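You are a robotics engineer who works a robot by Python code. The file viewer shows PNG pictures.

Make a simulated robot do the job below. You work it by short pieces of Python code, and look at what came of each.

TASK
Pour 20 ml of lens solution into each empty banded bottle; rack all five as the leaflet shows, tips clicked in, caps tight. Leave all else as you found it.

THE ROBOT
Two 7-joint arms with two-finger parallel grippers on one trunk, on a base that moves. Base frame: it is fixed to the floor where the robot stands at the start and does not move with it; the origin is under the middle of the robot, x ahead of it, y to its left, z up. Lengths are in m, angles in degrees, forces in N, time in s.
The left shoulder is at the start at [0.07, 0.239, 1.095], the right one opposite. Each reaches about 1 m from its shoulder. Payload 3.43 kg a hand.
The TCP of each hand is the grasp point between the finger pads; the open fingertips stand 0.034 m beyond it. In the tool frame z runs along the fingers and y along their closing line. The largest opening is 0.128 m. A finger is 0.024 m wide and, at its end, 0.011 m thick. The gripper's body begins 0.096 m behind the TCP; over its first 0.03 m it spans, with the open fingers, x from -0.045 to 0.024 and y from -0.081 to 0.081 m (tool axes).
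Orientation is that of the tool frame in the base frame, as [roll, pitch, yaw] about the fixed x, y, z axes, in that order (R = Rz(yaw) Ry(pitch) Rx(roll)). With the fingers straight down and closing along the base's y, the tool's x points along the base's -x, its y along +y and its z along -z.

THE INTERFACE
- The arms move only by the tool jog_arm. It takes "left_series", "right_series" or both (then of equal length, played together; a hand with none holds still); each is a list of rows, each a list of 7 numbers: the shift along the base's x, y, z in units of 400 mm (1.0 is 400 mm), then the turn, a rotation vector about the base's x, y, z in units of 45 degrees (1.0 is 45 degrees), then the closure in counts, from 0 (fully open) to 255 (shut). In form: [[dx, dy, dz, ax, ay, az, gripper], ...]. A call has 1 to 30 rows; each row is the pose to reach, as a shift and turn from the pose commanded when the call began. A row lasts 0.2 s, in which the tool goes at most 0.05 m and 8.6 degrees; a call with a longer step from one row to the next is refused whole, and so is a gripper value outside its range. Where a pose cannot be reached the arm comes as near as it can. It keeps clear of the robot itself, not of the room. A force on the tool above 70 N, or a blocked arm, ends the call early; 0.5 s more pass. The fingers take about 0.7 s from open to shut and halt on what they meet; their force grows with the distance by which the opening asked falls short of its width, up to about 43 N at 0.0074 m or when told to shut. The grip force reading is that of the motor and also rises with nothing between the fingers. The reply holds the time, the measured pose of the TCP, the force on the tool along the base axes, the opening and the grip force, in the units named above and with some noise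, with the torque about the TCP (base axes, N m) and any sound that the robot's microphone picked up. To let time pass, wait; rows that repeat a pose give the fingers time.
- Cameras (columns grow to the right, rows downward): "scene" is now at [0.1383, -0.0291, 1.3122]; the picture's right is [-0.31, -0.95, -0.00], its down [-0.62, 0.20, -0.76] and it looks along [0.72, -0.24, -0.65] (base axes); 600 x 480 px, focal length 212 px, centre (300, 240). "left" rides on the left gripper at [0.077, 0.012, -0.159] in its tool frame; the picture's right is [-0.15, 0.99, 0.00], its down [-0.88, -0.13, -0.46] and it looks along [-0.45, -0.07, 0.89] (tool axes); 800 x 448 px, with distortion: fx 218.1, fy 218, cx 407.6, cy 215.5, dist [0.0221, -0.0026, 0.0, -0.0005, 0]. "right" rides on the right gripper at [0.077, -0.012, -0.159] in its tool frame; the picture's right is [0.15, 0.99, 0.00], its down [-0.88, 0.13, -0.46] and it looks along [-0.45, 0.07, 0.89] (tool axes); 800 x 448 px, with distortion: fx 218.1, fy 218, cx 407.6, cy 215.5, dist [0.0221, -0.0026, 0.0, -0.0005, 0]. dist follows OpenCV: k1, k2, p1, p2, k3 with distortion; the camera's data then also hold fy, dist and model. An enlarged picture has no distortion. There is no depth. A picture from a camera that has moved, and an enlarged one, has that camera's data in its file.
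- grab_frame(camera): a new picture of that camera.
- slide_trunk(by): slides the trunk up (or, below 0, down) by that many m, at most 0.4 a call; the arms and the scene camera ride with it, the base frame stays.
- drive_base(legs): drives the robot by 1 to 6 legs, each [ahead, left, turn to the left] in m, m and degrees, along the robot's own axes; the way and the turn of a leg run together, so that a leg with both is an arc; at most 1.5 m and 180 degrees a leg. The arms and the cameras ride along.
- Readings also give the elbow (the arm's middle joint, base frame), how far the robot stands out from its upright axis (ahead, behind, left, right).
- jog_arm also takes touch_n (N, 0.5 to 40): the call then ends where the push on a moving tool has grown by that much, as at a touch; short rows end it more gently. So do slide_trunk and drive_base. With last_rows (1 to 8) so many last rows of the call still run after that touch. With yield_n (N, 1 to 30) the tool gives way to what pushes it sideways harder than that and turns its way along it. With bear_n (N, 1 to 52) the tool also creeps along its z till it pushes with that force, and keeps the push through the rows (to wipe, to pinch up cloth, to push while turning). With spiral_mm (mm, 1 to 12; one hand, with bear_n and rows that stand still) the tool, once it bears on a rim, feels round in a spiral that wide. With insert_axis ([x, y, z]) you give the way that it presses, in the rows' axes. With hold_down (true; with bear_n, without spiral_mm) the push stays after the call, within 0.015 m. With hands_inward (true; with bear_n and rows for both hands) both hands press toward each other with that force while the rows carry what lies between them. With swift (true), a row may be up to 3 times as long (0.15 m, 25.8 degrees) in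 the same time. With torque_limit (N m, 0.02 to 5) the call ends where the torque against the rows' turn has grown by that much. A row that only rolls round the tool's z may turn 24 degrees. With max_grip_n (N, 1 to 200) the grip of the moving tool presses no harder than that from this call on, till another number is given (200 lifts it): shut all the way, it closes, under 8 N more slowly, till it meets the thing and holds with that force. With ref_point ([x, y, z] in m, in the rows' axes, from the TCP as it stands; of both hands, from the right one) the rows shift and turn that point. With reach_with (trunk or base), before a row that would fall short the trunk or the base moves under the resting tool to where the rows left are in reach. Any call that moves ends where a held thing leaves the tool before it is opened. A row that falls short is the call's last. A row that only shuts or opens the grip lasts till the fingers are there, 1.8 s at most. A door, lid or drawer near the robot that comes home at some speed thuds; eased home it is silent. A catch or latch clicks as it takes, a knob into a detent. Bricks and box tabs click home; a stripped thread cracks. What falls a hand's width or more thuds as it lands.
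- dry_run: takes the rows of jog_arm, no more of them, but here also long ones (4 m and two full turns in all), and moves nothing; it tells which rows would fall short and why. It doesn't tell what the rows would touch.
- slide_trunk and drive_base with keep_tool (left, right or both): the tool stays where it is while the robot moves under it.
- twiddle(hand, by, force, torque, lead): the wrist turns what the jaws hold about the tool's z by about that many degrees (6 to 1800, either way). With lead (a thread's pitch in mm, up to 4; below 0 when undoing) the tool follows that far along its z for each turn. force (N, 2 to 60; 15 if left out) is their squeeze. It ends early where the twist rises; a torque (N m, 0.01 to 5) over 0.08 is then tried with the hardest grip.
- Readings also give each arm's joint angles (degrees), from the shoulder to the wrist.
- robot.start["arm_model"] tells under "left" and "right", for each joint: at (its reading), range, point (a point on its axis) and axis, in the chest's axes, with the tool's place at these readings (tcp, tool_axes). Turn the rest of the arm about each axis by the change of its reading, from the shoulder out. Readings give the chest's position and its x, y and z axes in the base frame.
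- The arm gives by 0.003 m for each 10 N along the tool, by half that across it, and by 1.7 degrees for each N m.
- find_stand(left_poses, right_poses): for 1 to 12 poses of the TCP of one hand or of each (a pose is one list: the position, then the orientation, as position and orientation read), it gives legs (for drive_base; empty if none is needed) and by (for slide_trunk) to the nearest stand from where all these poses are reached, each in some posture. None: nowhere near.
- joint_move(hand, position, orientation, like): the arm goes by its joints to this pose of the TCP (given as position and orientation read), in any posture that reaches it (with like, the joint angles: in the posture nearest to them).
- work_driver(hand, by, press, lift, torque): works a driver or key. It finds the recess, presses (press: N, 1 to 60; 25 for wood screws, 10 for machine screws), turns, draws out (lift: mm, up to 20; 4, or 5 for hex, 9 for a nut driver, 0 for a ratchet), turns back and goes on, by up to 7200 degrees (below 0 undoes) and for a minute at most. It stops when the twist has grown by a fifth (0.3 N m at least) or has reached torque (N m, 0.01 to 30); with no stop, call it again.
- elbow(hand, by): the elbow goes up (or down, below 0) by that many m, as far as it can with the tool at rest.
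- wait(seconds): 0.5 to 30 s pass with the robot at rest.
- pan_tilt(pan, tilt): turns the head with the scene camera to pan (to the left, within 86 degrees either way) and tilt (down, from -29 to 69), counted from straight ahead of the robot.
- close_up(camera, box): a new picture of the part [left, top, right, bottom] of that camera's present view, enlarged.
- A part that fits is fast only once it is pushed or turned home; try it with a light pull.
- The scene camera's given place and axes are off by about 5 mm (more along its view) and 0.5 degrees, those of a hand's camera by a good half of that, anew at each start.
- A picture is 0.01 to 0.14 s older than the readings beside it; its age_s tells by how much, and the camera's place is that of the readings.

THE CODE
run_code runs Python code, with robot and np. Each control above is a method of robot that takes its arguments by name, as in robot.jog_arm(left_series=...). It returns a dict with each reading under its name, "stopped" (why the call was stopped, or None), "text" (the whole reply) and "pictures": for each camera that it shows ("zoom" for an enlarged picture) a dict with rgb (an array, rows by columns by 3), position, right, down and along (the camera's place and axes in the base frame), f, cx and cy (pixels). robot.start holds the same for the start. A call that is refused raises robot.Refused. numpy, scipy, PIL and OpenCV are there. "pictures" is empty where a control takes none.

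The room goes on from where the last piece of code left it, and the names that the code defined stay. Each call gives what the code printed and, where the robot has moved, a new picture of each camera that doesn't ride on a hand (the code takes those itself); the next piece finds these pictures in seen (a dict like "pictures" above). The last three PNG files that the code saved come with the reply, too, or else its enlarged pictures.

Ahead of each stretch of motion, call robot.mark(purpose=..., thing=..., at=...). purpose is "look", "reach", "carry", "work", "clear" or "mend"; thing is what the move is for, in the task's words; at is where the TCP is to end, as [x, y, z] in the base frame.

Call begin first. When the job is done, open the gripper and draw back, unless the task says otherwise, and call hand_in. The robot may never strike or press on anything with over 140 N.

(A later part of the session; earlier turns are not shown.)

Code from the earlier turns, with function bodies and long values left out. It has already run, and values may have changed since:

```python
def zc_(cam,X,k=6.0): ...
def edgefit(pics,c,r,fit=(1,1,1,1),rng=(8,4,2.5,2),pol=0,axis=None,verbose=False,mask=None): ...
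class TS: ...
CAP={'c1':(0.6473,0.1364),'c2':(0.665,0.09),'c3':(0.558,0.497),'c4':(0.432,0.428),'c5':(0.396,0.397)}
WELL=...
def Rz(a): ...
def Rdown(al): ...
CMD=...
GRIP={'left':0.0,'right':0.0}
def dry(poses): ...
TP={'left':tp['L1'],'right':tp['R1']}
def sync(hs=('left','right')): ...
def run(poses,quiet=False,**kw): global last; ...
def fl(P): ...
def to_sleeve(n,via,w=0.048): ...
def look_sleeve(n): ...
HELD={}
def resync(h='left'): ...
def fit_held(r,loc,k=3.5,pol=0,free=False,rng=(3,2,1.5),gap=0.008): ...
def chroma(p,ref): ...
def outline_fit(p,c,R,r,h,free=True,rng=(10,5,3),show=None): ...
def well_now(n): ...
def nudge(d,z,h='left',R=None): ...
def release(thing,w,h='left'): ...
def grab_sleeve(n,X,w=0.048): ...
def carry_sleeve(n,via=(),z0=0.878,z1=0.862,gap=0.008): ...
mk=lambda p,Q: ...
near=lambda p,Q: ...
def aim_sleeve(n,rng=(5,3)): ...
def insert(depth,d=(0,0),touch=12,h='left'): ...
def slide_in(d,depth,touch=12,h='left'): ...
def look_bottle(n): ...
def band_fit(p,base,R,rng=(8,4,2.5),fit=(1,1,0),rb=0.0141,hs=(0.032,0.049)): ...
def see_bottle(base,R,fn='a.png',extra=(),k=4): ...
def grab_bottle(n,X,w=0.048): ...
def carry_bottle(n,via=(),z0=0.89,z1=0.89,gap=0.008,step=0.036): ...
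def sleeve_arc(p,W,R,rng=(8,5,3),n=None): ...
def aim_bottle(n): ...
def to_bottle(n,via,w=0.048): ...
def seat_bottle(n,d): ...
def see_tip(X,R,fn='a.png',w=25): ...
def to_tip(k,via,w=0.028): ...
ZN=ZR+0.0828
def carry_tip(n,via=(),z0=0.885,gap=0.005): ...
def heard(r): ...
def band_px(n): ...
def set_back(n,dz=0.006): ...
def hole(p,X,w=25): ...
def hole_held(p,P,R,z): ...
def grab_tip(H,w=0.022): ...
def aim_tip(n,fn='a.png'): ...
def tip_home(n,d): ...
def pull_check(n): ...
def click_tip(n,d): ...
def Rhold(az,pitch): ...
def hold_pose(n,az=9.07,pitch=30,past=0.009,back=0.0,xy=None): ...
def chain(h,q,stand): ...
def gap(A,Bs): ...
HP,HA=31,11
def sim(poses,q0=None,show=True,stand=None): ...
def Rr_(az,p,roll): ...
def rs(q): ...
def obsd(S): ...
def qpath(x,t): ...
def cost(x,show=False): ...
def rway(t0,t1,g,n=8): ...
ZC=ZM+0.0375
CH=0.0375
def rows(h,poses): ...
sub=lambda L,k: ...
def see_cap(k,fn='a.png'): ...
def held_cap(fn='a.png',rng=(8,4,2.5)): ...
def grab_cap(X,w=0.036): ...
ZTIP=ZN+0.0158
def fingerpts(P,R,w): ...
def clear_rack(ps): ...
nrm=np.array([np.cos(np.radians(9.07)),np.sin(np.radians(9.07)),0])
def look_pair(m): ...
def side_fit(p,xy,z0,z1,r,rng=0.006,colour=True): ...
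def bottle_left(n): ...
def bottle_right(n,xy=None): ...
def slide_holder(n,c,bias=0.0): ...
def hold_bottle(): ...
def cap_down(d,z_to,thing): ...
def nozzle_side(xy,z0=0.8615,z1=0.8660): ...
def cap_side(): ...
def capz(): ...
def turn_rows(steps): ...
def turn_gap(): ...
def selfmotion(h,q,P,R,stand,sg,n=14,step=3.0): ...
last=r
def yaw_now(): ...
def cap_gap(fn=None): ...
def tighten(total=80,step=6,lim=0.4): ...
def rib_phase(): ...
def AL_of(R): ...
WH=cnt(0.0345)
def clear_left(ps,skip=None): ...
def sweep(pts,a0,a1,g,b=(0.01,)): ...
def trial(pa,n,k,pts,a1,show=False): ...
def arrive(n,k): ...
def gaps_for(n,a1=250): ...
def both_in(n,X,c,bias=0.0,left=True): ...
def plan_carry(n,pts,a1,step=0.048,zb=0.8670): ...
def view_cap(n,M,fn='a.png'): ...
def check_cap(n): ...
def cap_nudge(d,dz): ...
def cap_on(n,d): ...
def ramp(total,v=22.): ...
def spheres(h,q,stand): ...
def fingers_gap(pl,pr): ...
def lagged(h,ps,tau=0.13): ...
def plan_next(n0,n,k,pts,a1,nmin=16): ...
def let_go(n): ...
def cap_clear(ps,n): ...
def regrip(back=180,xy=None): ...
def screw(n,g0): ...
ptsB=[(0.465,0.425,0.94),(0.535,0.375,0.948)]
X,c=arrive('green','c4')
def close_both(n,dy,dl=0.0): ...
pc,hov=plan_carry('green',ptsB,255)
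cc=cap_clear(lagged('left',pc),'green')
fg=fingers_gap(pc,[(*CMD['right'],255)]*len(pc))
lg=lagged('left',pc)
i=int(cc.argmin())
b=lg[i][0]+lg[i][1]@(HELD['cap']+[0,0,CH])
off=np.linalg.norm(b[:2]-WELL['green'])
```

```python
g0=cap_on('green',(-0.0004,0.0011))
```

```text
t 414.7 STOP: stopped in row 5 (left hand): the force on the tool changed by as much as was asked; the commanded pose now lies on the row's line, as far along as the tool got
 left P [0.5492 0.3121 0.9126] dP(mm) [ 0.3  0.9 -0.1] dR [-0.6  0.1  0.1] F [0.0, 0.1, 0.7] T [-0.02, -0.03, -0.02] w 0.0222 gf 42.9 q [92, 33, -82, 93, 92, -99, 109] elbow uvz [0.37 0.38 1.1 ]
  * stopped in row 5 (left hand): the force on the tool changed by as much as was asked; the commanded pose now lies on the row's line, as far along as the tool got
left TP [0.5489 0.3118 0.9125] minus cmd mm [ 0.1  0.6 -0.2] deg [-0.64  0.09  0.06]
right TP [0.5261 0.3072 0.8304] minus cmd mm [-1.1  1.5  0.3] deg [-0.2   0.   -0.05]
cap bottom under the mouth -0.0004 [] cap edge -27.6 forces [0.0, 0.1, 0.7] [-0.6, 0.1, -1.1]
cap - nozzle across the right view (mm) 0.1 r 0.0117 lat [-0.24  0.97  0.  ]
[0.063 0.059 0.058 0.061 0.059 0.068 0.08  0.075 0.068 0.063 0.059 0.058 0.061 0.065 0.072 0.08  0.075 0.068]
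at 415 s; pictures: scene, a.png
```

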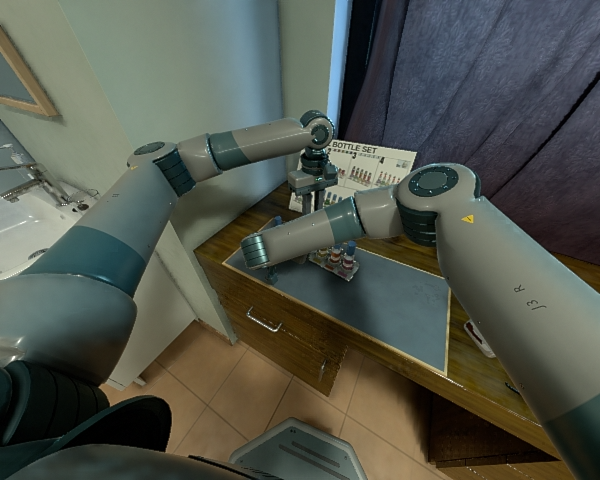

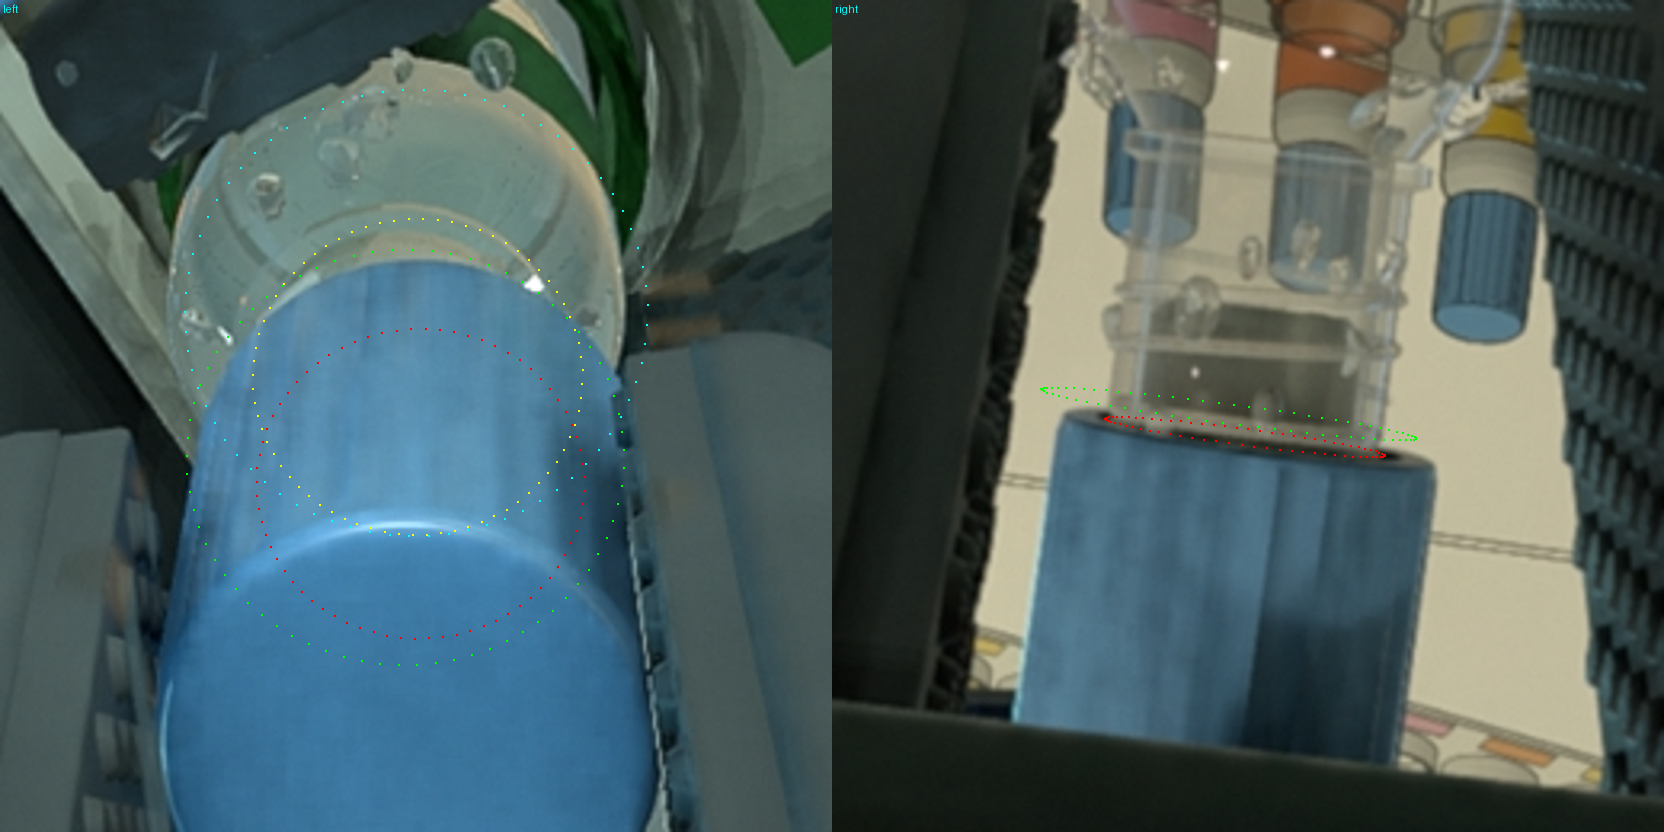

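```python
def cap_again(n,d):
    CMD['left']=[CMD['left'][0].copy(),TP['left'][1].copy()]; P0,R0=CMD['left']; P0=P0.copy(); Rv=Rdown(AL_of(R0)); l=HELD['cap']+[0,0,CH]
    Q=P0+R0@l+[d[0],d[1],0]-Rv@l; tot=capz()-(ZN-0.017)
    robot.mark(purpose='carry',thing='cap onto the %s bottle'%n,at=fl(Q-[0,0,tot-0.004]))
    ps=[(Q+[0,0,0.0005],Rv,255)]+[(Q-[0,0,z],Rv,255) for z in np.linspace(0.002,tot,5)]
    r=run({'left':ps},touch_n=5); sync(); g0=cap_gap(); print('cap bottom under the mouth',round(ZN-capz(),4),'cap edge',g0); e,lat,N=cap_side(); _=view_cap(n,N); return g0
g0=cap_again('green',(0.00075,0.0))
```

```text
t 416.0 STOP: stopped in row 4 (left hand): the force on the tool changed by as much as was asked; the commanded pose now lies on the row's line, as far along as the tool got
 left P [0.5486 0.3125 0.9127] dP(mm) [-0.7  1.7 -0.3] dR [ 0.3  0.2 -0.1] F [0.4, -1.3, 1.5] T [0.01, 0.01, -0.04] w 0.0222 gf 43.2 q [92, 32, -82, 93, 92, -100, 110] elbow uvz [0.37 0.38 1.1 ]
  * stopped in row 4 (left hand): the force on the tool changed by as much as was asked; the commanded pose now lies on the row's line, as far along as the tool got
left TP [0.5488 0.3117 0.913 ] minus cmd mm [-0.5  0.9  0. ] deg [ 0.22  0.12 -0.02]
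right TP [0.5262 0.3072 0.8305] minus cmd mm [-1.   1.4  0.3] deg [-0.19  0.02 -0.06]
cap bottom under the mouth -0.001 cap edge -27.6
cap - nozzle across the right view (mm) -0.0 r 0.0117 lat [-0.24  0.97  0.  ]
at 416 s; pictures: scene, a.png
```

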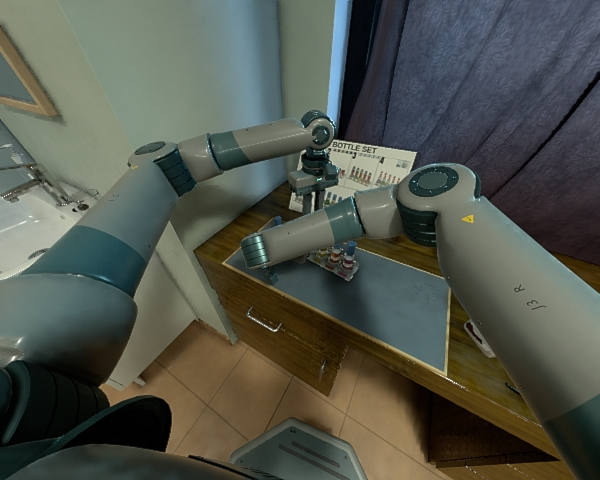

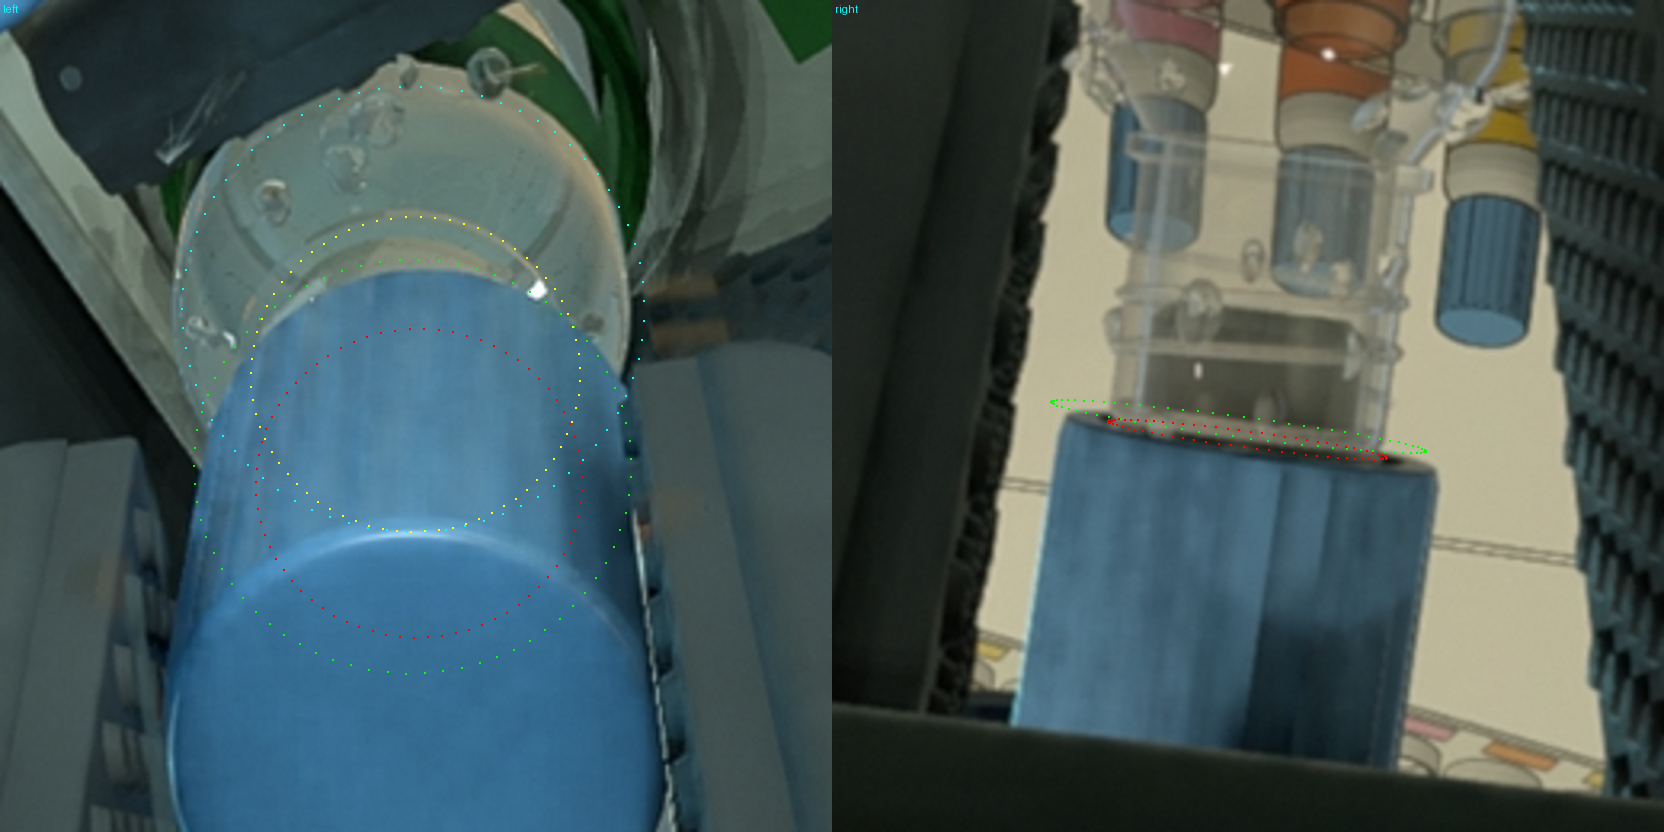

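```python
P,R=TP['left']; top=P+R@HELD['cap']; p=zc_('left',top+R[:,2]*0.018,6)
def arcfit(p,c,R,r,side):
    m=lambda p,Q:(((Q-c)@R[:,0])*side>0.004)*1.0
    return edgefit([p],c,r,(1,1,0,0),rng=(12,6,3),pol=0,mask=m)[0][:3]
a=arcfit(p,top+R[:,2]*0.0005,R,0.0117,-1); b=arcfit(p,top+R[:,2]*CH,R,0.0118,1)
print('top',(R.T@(a-P)*1000).round(2),'bottom',(R.T@(b-P)*1000).round(2),'axis in base',((a-b)/np.linalg.norm(a-b)*57.3).round(2))
t=TS(1,170,2.6); t.add(p,top+R[:,2]*0.018,[(a,0.0117),(b,0.0118)]); t.save('a.png')
```

```text
top [-0.12 -0.14 17.48] bottom [-0.1   0.59 54.49] axis in base [ 1.25 -0.26 57.29]
at 416 s; pictures: a.png
```

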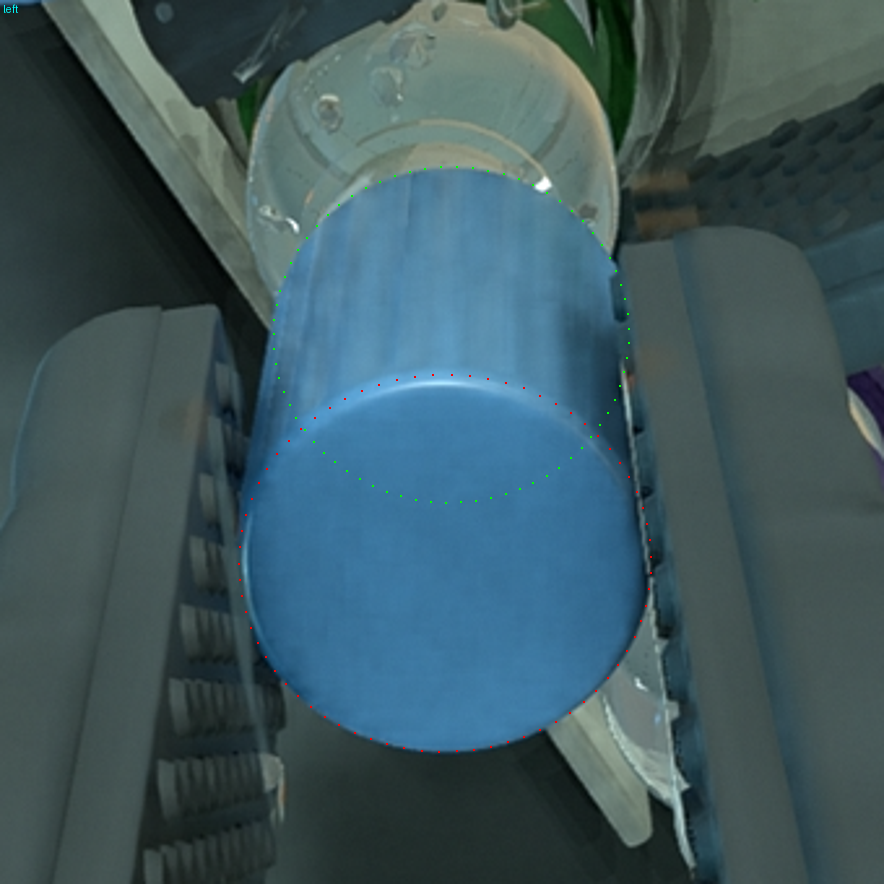

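```python
P0,Rv=CMD['left']; P0=P0.copy()
robot.mark(purpose='mend',thing='cap caught on the green bottle\'s rim',at=fl(P0+[0.001,0,0.002]))
r=run({'left':[(P0+[0.0002,0,0.0018],Rv,255),(P0+[0.0008,0,0.002],Rv,255)]}); e,lat,N,p,bot=check_cap('green')
```

```text
t 417.0
 left P [0.5487 0.3113 0.9144] dP(mm) [-1.4  0.5 -0.6] dR [0.3 0.2 0. ] F [0.0, 1.5, -0.1] T [0.0, -0.01, -0.01] w 0.0222 gf 43.1 q [92, 32, -82, 93, 92, -100, 110] elbow uvz [0.38 0.38 1.09]
left TP [0.549  0.3111 0.9149] minus cmd mm [-1.1  0.3 -0.1] deg [0.27 0.14 0.05]
right TP [0.5262 0.3071 0.8304] minus cmd mm [-1.   1.3  0.3] deg [-0.1   0.06 -0.07]
cap - nozzle across the right view (mm) -0.4 r 0.0117 lat [-0.24  0.97  0.  ]
cap - nozzle by poses [ 0.2 -1.  -3.4] left right-axis [-0.92  0.4   0.01]
at 417 s; pictures: scene, a.png
```

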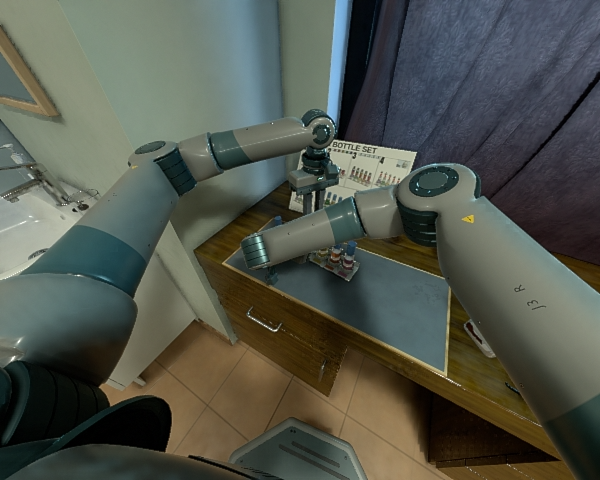

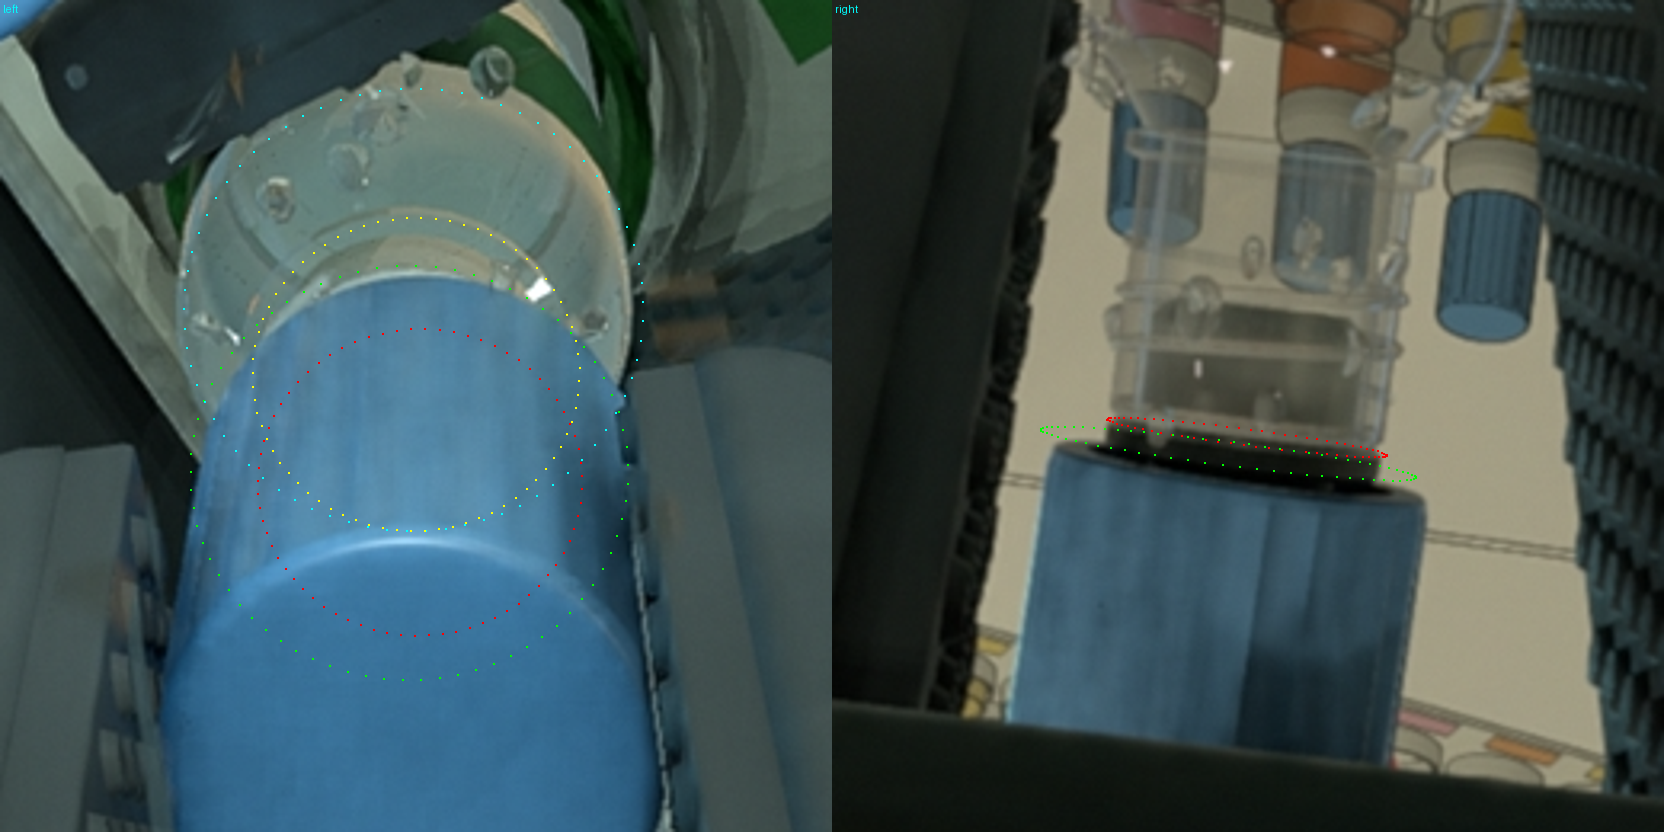

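```python
robot.mark(purpose='carry',thing='cap onto the green bottle',at=fl(CMD['left'][0]-[0,0,0.016]))
g0=cap_on('green',(-0.0008,-0.0005))
```

```text
t 418.2 STOP: stopped in row 4 (left hand): the force on the tool changed by as much as was asked; the commanded pose now lies on the row's line, as far along as the tool got
 left P [0.5514 0.3117 0.9117] dP(mm) [ 0.5  0.4 -0. ] dR [0.2 0.2 0. ] F [0.7, -1.0, 1.4] T [-0.04, 0.0, -0.03] w 0.0222 gf 42.8 q [92, 32, -82, 92, 92, -100, 110] elbow uvz [0.37 0.38 1.09]
  * stopped in row 4 (left hand): the force on the tool changed by as much as was asked; the commanded pose now lies on the row's line, as far along as the tool got
left TP [0.5515 0.3121 0.9121] minus cmd mm [0.6 0.8 0.3] deg [0.18 0.14 0.06]
right TP [0.5262 0.3071 0.8304] minus cmd mm [-1.   1.3  0.2] deg [-0.17  0.04 -0.01]
cap bottom under the mouth -0.0 [] cap edge -27.7 forces [0.7, -1.0, 1.4] [-1.9, 1.4, 1.1]
cap - nozzle across the right view (mm) -0.2 r 0.0116 lat [-0.24  0.97  0.  ]
[0.064 0.06  0.059 0.062 0.059 0.067 0.081 0.077 0.069 0.064 0.06  0.059 0.062 0.067 0.073 0.081 0.077 0.07 ]
at 418 s; pictures: scene, a.png
```

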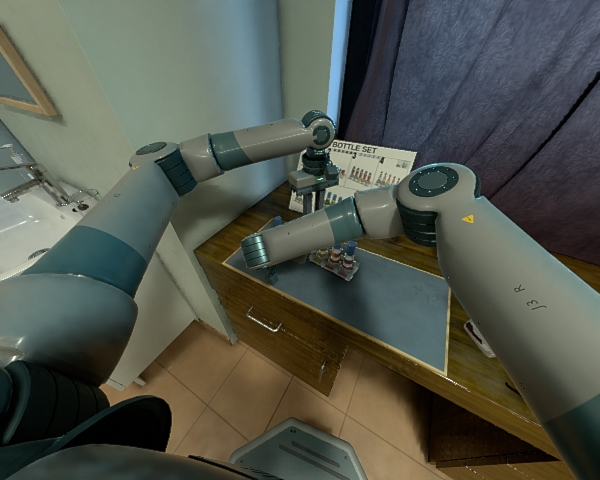

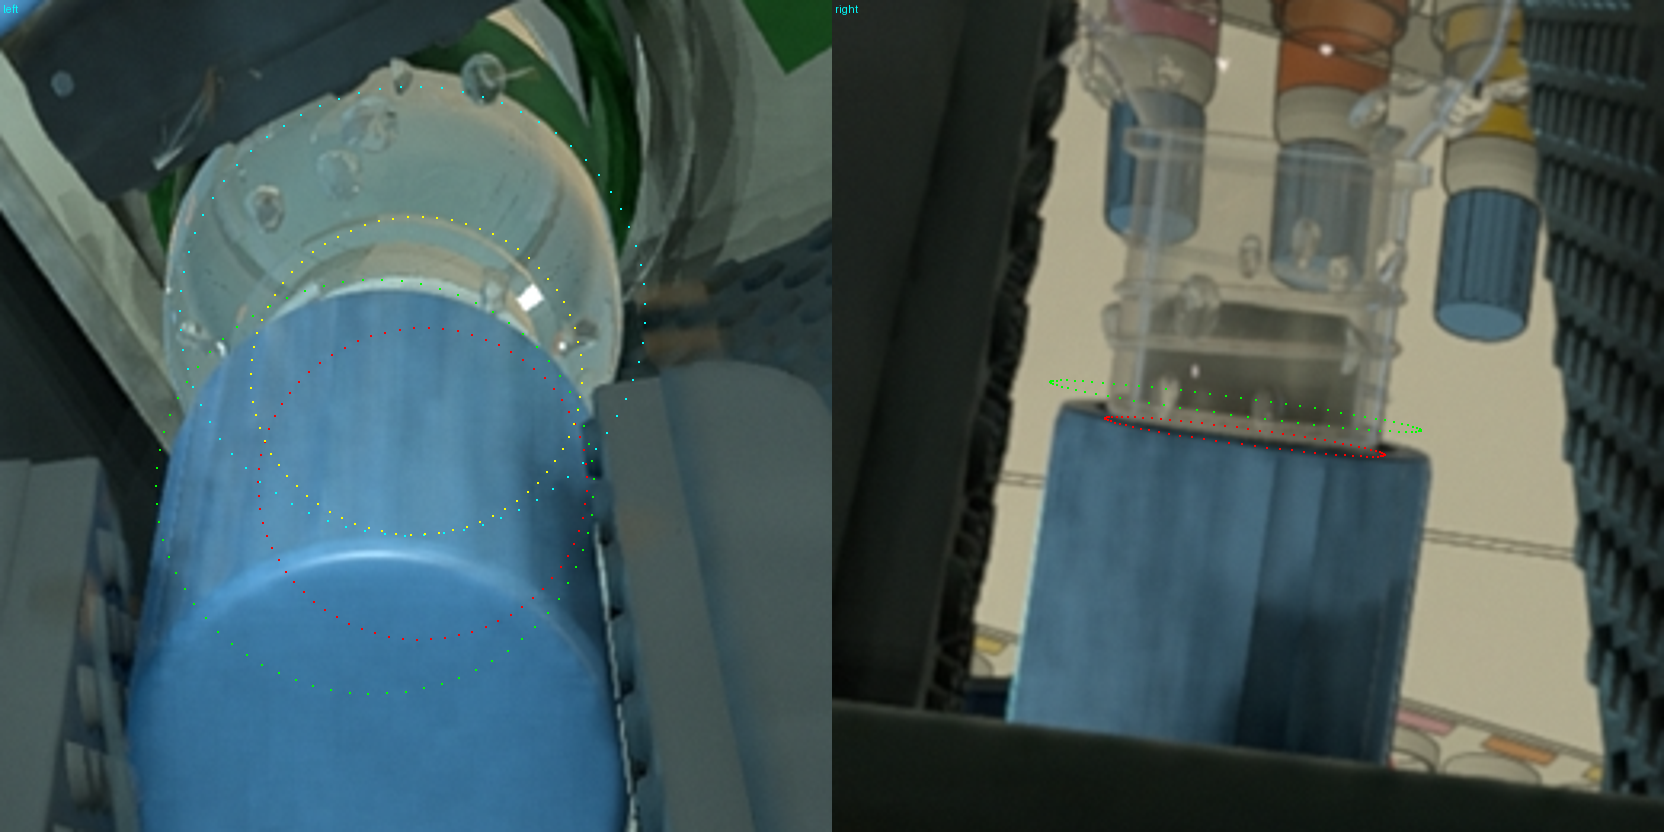

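```python
P0,Rv=CMD['left']; P0=P0.copy(); d=np.array([-0.0013,0.0,0])
robot.mark(purpose='mend',thing='slide the cap over the green bottle\'s neck',at=fl(P0+d-[0,0,0.013]))
ps=[(P0+d*f,Rv,255) for f in (0.2,0.4,0.6,0.8,1,1,1,1)]
r=run({'left':ps},bear_n=4); sync(); g0=cap_gap(); print('cap bottom under the mouth',round(ZN-capz(),4),'cap edge',g0,r['right_wrist_force']); e,lat,N=cap_side(); _=view_cap('green',N)
```

```text
t 420.3
 left P [0.55   0.3121 0.9067] dP(mm) [ 0.4  0.9 -0. ] dR [ 0.3  0.2 -0.1] F [0.08, 0.18, -0.14] T [-0.07, 0.0, 0.02] w 0.0222 gf 43.3 q [92, 32, -82, 93, 92, -99, 110] elbow uvz [0.37 0.38 1.09]
left TP [0.5501 0.3117 0.9073] minus cmd mm [0.5 0.5 0.6] deg [ 0.23  0.13 -0.03]
right TP [0.5263 0.307  0.8304] minus cmd mm [-0.9  1.2  0.2] deg [-0.11  0.   -0.02]
cap bottom under the mouth 0.0048 cap edge -27.75 [-0.2, 1.0, 0.5]
cap - nozzle across the right view (mm) 0.3 r 0.0117 lat [-0.24  0.97  0.  ]
at 420 s; pictures: scene, a.png
```

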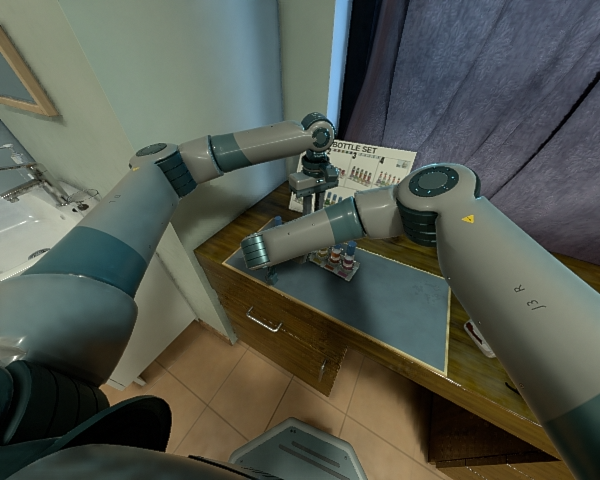

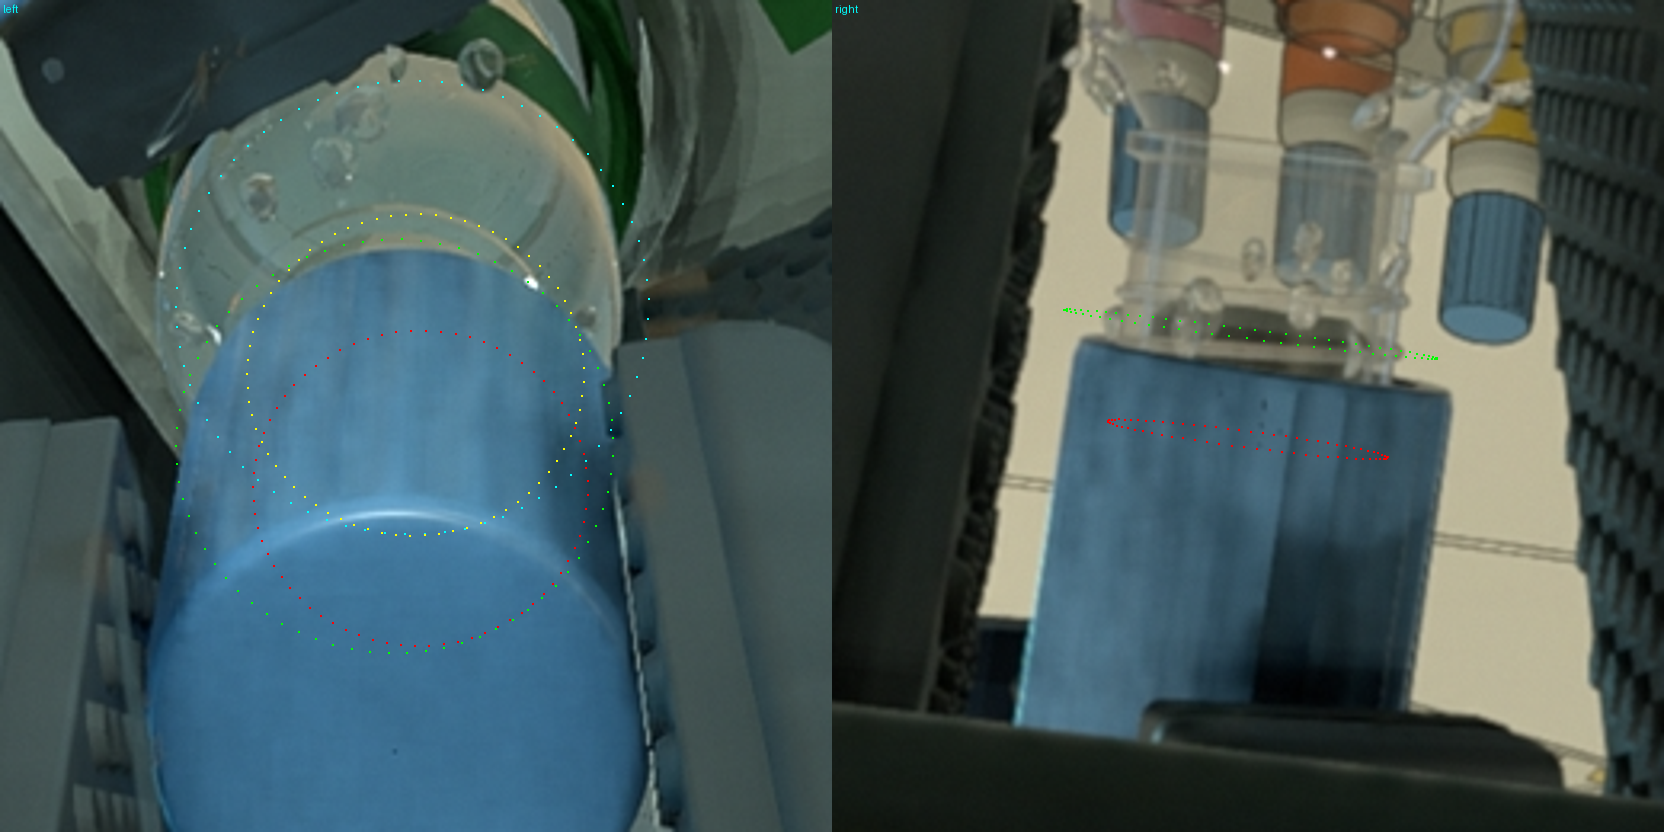

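```python
robot.mark(purpose='carry',thing='cap onto the green bottle',at=fl(CMD['left'][0]-[0,0,0.009]))
g0=cap_on('green',(0,0))
```

```text
t 421.6 STOP: stopped in row 3 (left hand): the force on the tool changed by as much as was asked; the commanded pose now lies on the row's line, as far along as the tool got
 left P [0.5504 0.3114 0.8986] dP(mm) [0.8 0.2 0. ] dR [ 0.1 -0.2 -0.1] F [0.1, -0.2, 0.1] T [-0.18, -0.15, -0.01] w 0.0224 gf 43.0 q [91, 33, -82, 93, 91, -98, 110] elbow uvz [0.37 0.38 1.09]
  * stopped in row 3 (left hand): the force on the tool changed by as much as was asked; the commanded pose now lies on the row's line, as far along as the tool got
left TP [0.5505 0.3118 0.8995] minus cmd mm [0.9 0.6 0.9] deg [ 0.04 -0.11 -0.02]
right TP [0.5266 0.3063 0.8303] minus cmd mm [-0.6  0.5  0.2] deg [0.05 0.27 0.01]
cap bottom under the mouth 0.0126 [] cap edge -17.6 forces [0.1, -0.2, 0.1] [0.0, 0.7, 0.9]
cap - nozzle across the right view (mm) -0.4 r 0.0116 lat [-0.24  0.97  0.  ]
[0.059 0.055 0.054 0.057 0.053 0.06  0.07  0.068 0.064 0.059 0.055 0.054 0.057 0.062 0.066 0.07  0.068 0.064]
at 422 s; pictures: scene, a.png
```

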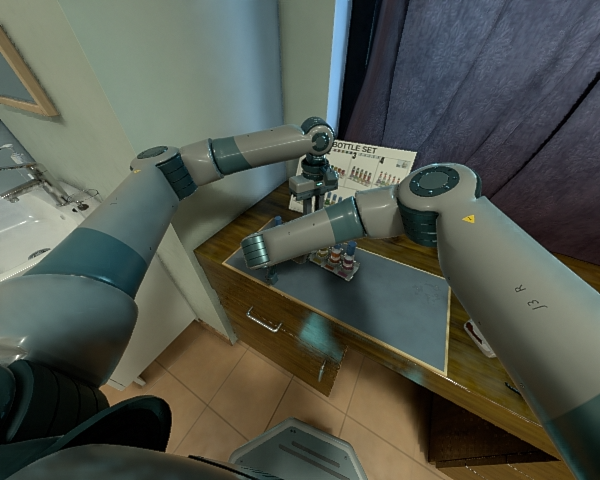

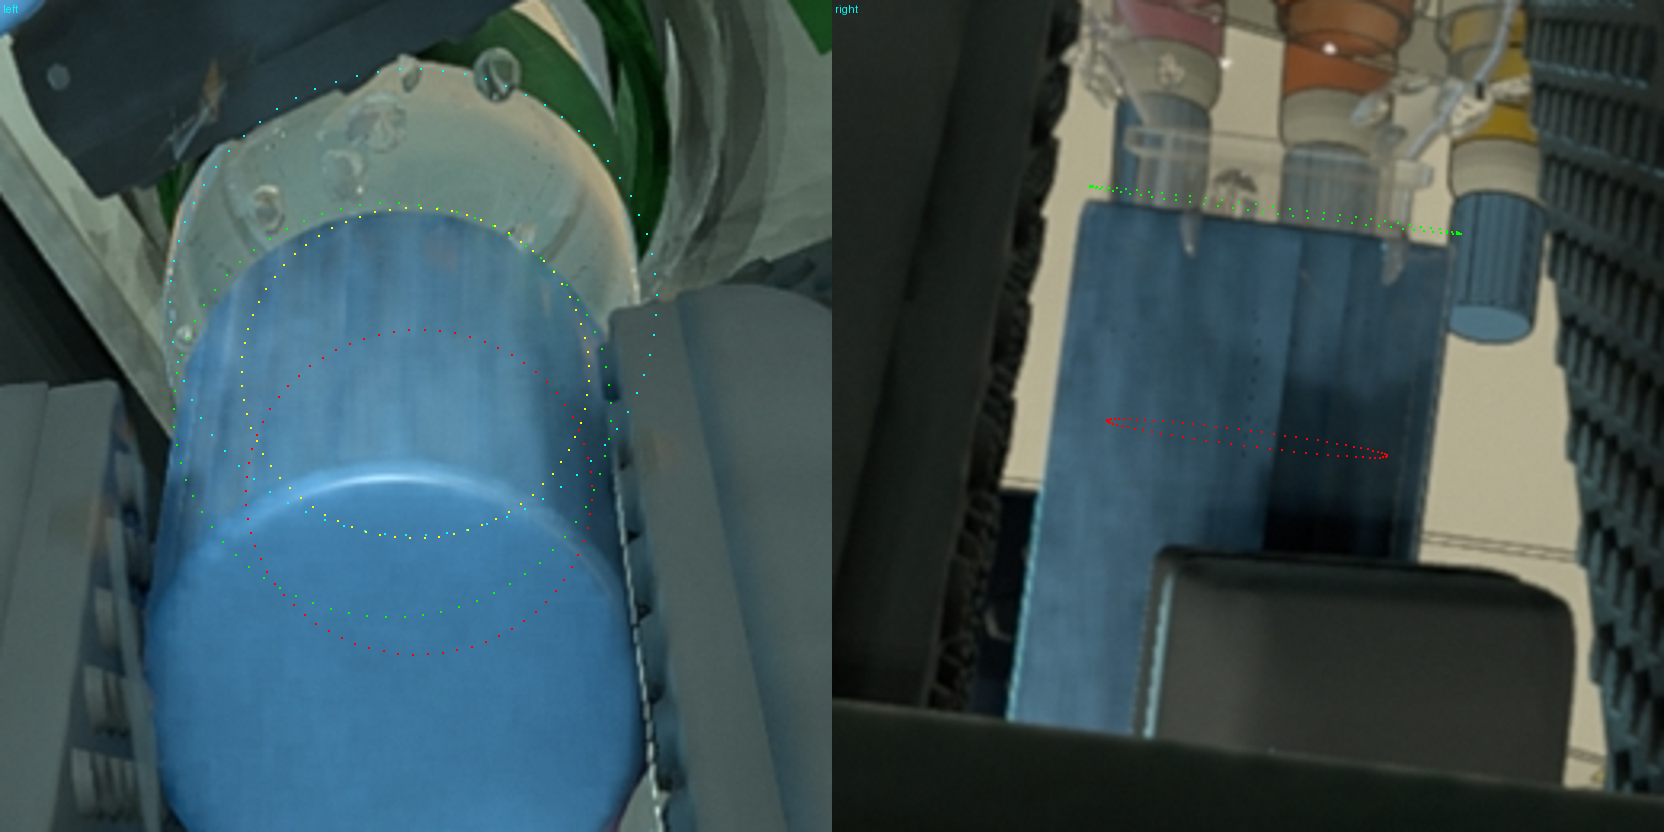

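```python
HELD['cap'][0]=0.0
ok=screw('green',g0); print(ok)
```

```text
t 425.8
 left P [0.5509 0.311  0.8964] dP(mm) [ 1.3 -0.2  0. ] dR [ 0.2  0.6 -0.1] F [-1.0, -1.9, 3.3] T [0.12, -0.03, 0.03] w 0.0224 gf 43.1 q [88, 32, -77, 93, 88, -102, -160] elbow uvz [0.38 0.38 1.07]
left TP [0.5508 0.311  0.897 ] minus cmd mm [ 1.2 -0.2  0.6] deg [ 0.22  0.51 -0.06]
right TP [0.5268 0.3065 0.8308] minus cmd mm [-0.4  0.8  0.6] deg [-0.33  0.18 -0.01]
first stroke 270 sank 2.35 []
t 434.7 STOP: stopped in row 19 (left hand): the torque grew by the amount asked; the commanded pose is now the measured one
 left P [0.5503 0.3108 0.8942] dP(mm) [ 0.7 -0.4  0. ] dR [-0.5  1.  -0.1] F [-1.7, 0.2, 1.7] T [0.06, 0.03, -0.27] w 0.0224 gf 42.7 q [86, 32, -75, 92, 88, -103, -131] elbow uvz [0.38 0.38 1.06]
  * stopped in row 19 (left hand): the torque grew by the amount asked; the commanded pose is now the measured one
left TP [0.5505 0.3104 0.8946] minus cmd mm [ 0.9 -0.8  0.4] deg [-0.58  0.96 -0.01]
right TP [0.5273 0.3063 0.8297] minus cmd mm [ 0.1  0.6 -0.4] deg [-0.22  0.02 -0.41]
total 544 sank 4.85 torques [0.06, 0.03, -0.27] [0.01, 0.06, 0.29] []
True
at 435 s; pictures: scene, a.png
```

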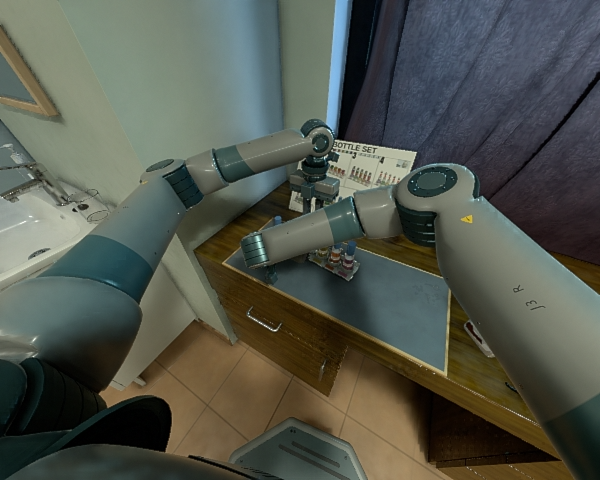

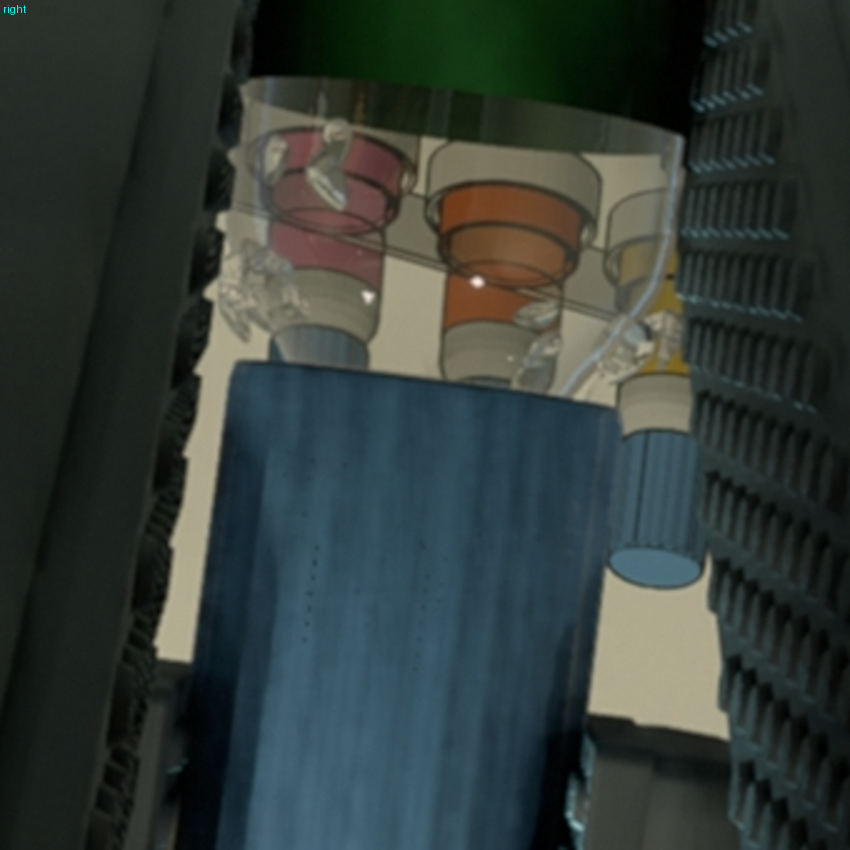

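```python
let_go('green'); st=(0.0439,-0.1212,25.9,last['chest position'][2]-1.0935); HA=12.5
ptsA=[(0.55,0.41,0.932),(*CAP['c3'][:2],0.885)]
ptsB=[(0.553,0.44,0.944)]
pa=plan_next('green','purple','c3',ptsA,140); cl=clear_left(lagged('left',pa['left'])); cr=clear_rack(lagged('right',pa['right'])); print(cl[:12],cl[12:].min(),cr.min(),cr[28:].min(),fingers_gap(pa['left'],pa['right']))
trial(pa,'purple','c3',ptsB,262,show=True); dry(pa)
Ph,Rh_=hold_pose('purple',HA,HP); dry({'left':sub(pa['left'],2)+[pa['left'][-1]],'right':sub(pa['right'],2)+[(Ph,Rh_,WH)]})
```

```text
left TP [0.5504 0.3103 0.8947] minus cmd mm [-0.  -0.1  0.1] deg [-0.1   0.01  0.73]
right TP [0.5273 0.3069 0.8303] minus cmd mm [0.  0.6 0.6] deg [ 0.07 -0.06 -0.3 ]
[0.004 0.004 0.004 0.004 0.004 0.003 0.003 0.003 0.002 0.002 0.002 0.005] 0.008 0.003 0.007 [0.023 0.032 0.044 0.051 0.05  0.053 0.061 0.071 0.081 0.086 0.088 0.091 0.096 0.101 0.101 0.092 0.088 0.087]
2 R [  92.  -18. -111.   89.   44. -102.  125.] elbow [0.5  0.01 1.08] L [  95.   32.  -84.   92.   94.  -98. -117.] gap 0.085 big 0.147
5 R [  91.  -17. -108.   91.   42. -106.  124.] elbow [0.5  0.01 1.07] L [ 99.  35. -91.  88.  97. -95. -99.] gap 0.101 big 0.143
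8 R [  91.  -18. -107.   93.   43. -108.  124.] elbow [0.5  0.01 1.08] L [101.  37. -95.  82.  98. -93. -83.] gap 0.114 big 0.147
11 R [  91.  -20. -107.   90.   43. -107.  123.] elbow [0.49 0.02 1.08] L [100.  38. -97.  76.  98. -91. -66.] gap 0.102 big 0.158
14 R [  90.  -22. -106.   86.   42. -106.  121.] elbow [0.48 0.03 1.07] L [ 97.  38. -97.  70.  96. -89. -48.] gap 0.090 big 0.166
17 R [  89.  -22. -105.   84.   40. -106.  119.] elbow [0.47 0.04 1.06] L [ 94.  38. -97.  70.  94. -87. -34.] gap 0.078 big 0.168
rows 18 worst: arms 0.069 big bottle 0.143 wall 0.038 ik 0.0000
2 R [  87.  -21. -105.   82.   38. -104.  117.] elbow [0.48 0.03 1.05] L [ 92.  38. -95.  70.  93. -87. -34.] gap 0.090 big 0.159
5 R [  84.  -20. -104.   79.   34. -102.  114.] elbow [0.49 0.02 1.03] L [ 91.  38. -95.  70.  92. -87. -34.] gap 0.093 big 0.146
6 R [  84.  -20. -104.   79.   33. -103.  113.] elbow [0.49 0.02 1.03] L [ 91.  38. -94.  70.  92. -87. -34.] gap 0.091 big 0.143
rows 7 worst: arms 0.080 big bottle 0.143 wall 0.037 ik 0.0000
2 R [  84.  -20. -104.   79.   33. -103.  113.] elbow [0.49 0.02 1.03] L [ 92.  38. -93.  70.  92. -89. -20.] gap 0.095 big 0.143
5 R [  84.  -20. -104.   79.   33. -103.  113.] elbow [0.49 0.02 1.03] L [ 96.  38. -93.  70.  95. -92.   5.] gap 0.114 big 0.143
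8 R [  84.  -20. -104.   79.   33. -103.  113.] elbow [0.49 0.02 1.03] L [100.  38. -95.  75.  97. -94.  34.] gap 0.123 big 0.143
11 R [  84.  -20. -104.   79.   33. -103.  113.] elbow [0.49 0.02 1.03] L [103.  37. -96.  80. 100. -94.  64.] gap 0.110 big 0.143
14 R [  84.  -20. -104.   79.   33. -103.  113.] elbow [0.49 0.02 1.03] L [105.  36. -98.  87. 102. -92.  96.] gap 0.081 big 0.143
17 R [  84.  -20. -104.   79.   33. -103.  113.] elbow [0.49 0.02 1.03] L [103.  36. -99.  90. 101. -89. 110.] gap 0.062 big 0.143
rows 18 worst: arms 0.062 big bottle 0.143 wall 0.037 ik 0.0000
[103.  36. -99.  90. 101. -89. 110.] [  84.  -20. -104.   79.   33. -103.  113.] 18
turning gap 0.046
every row is in reach
every row is in reach
at 436 s; pictures: scene
```

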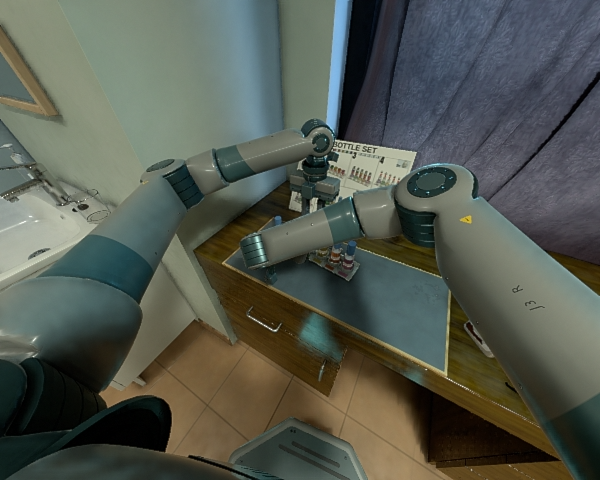

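```python
robot.mark(purpose='reach',thing='last blue screw cap, and the purple bottle to hold it',at=fl(pa['left'][-1][0]))
r=run(pa); X,c=arrive('purple','c3'); gaps_for('purple')
```

```text
t 439.7
 left P [0.5592 0.495  0.8448] dP(mm) [ 0.5  1.5 -1.3] dR [-0.   0.3  0.1] F [0.2, 0.3, 0.9] T [0.0, 0.03, -0.01] w 0.0415 gf 0.0 q [88, 38, -86, 70, 87, -93, -34] elbow uvz [0.35 0.41 1.07]
 right P [0.479  0.3424 0.8548] dP(mm) [ 0.2 -0.6  0.2] dR [-0.1 -0.3  0.2] F [-0.3, -0.9, 0.1] T [0.02, 0.0, 0.0] w 0.0338 gf 0.0 q [92, -23, -108, 84, 43, -104, 122] elbow uvz [ 0.46 -0.09  1.09]
left TP [0.5595 0.4947 0.845 ] minus cmd mm [ 0.8  1.2 -1.1] deg [0.01 0.29 0.16]
right TP [0.4779 0.3422 0.8544] minus cmd mm [-0.9 -0.8 -0.2] deg [-0.06 -0.22  0.2 ]
cap top in tool [-1.6 -0.9 38.9] 0.44 shift [ 1.3 -0.5  0. ]
bottle in right tool [-0.4 -0.5 73.8] 0.0134 shift [ 0.3 -0.9]
   green [  0.6 -47.   72.3] 0.0135
[  89.  -22. -111.   78.   41.  -98.  120.] [0.479 0.032 1.068] turning gap 0.05
at 440 s; pictures: scene, a.png, b.png
```

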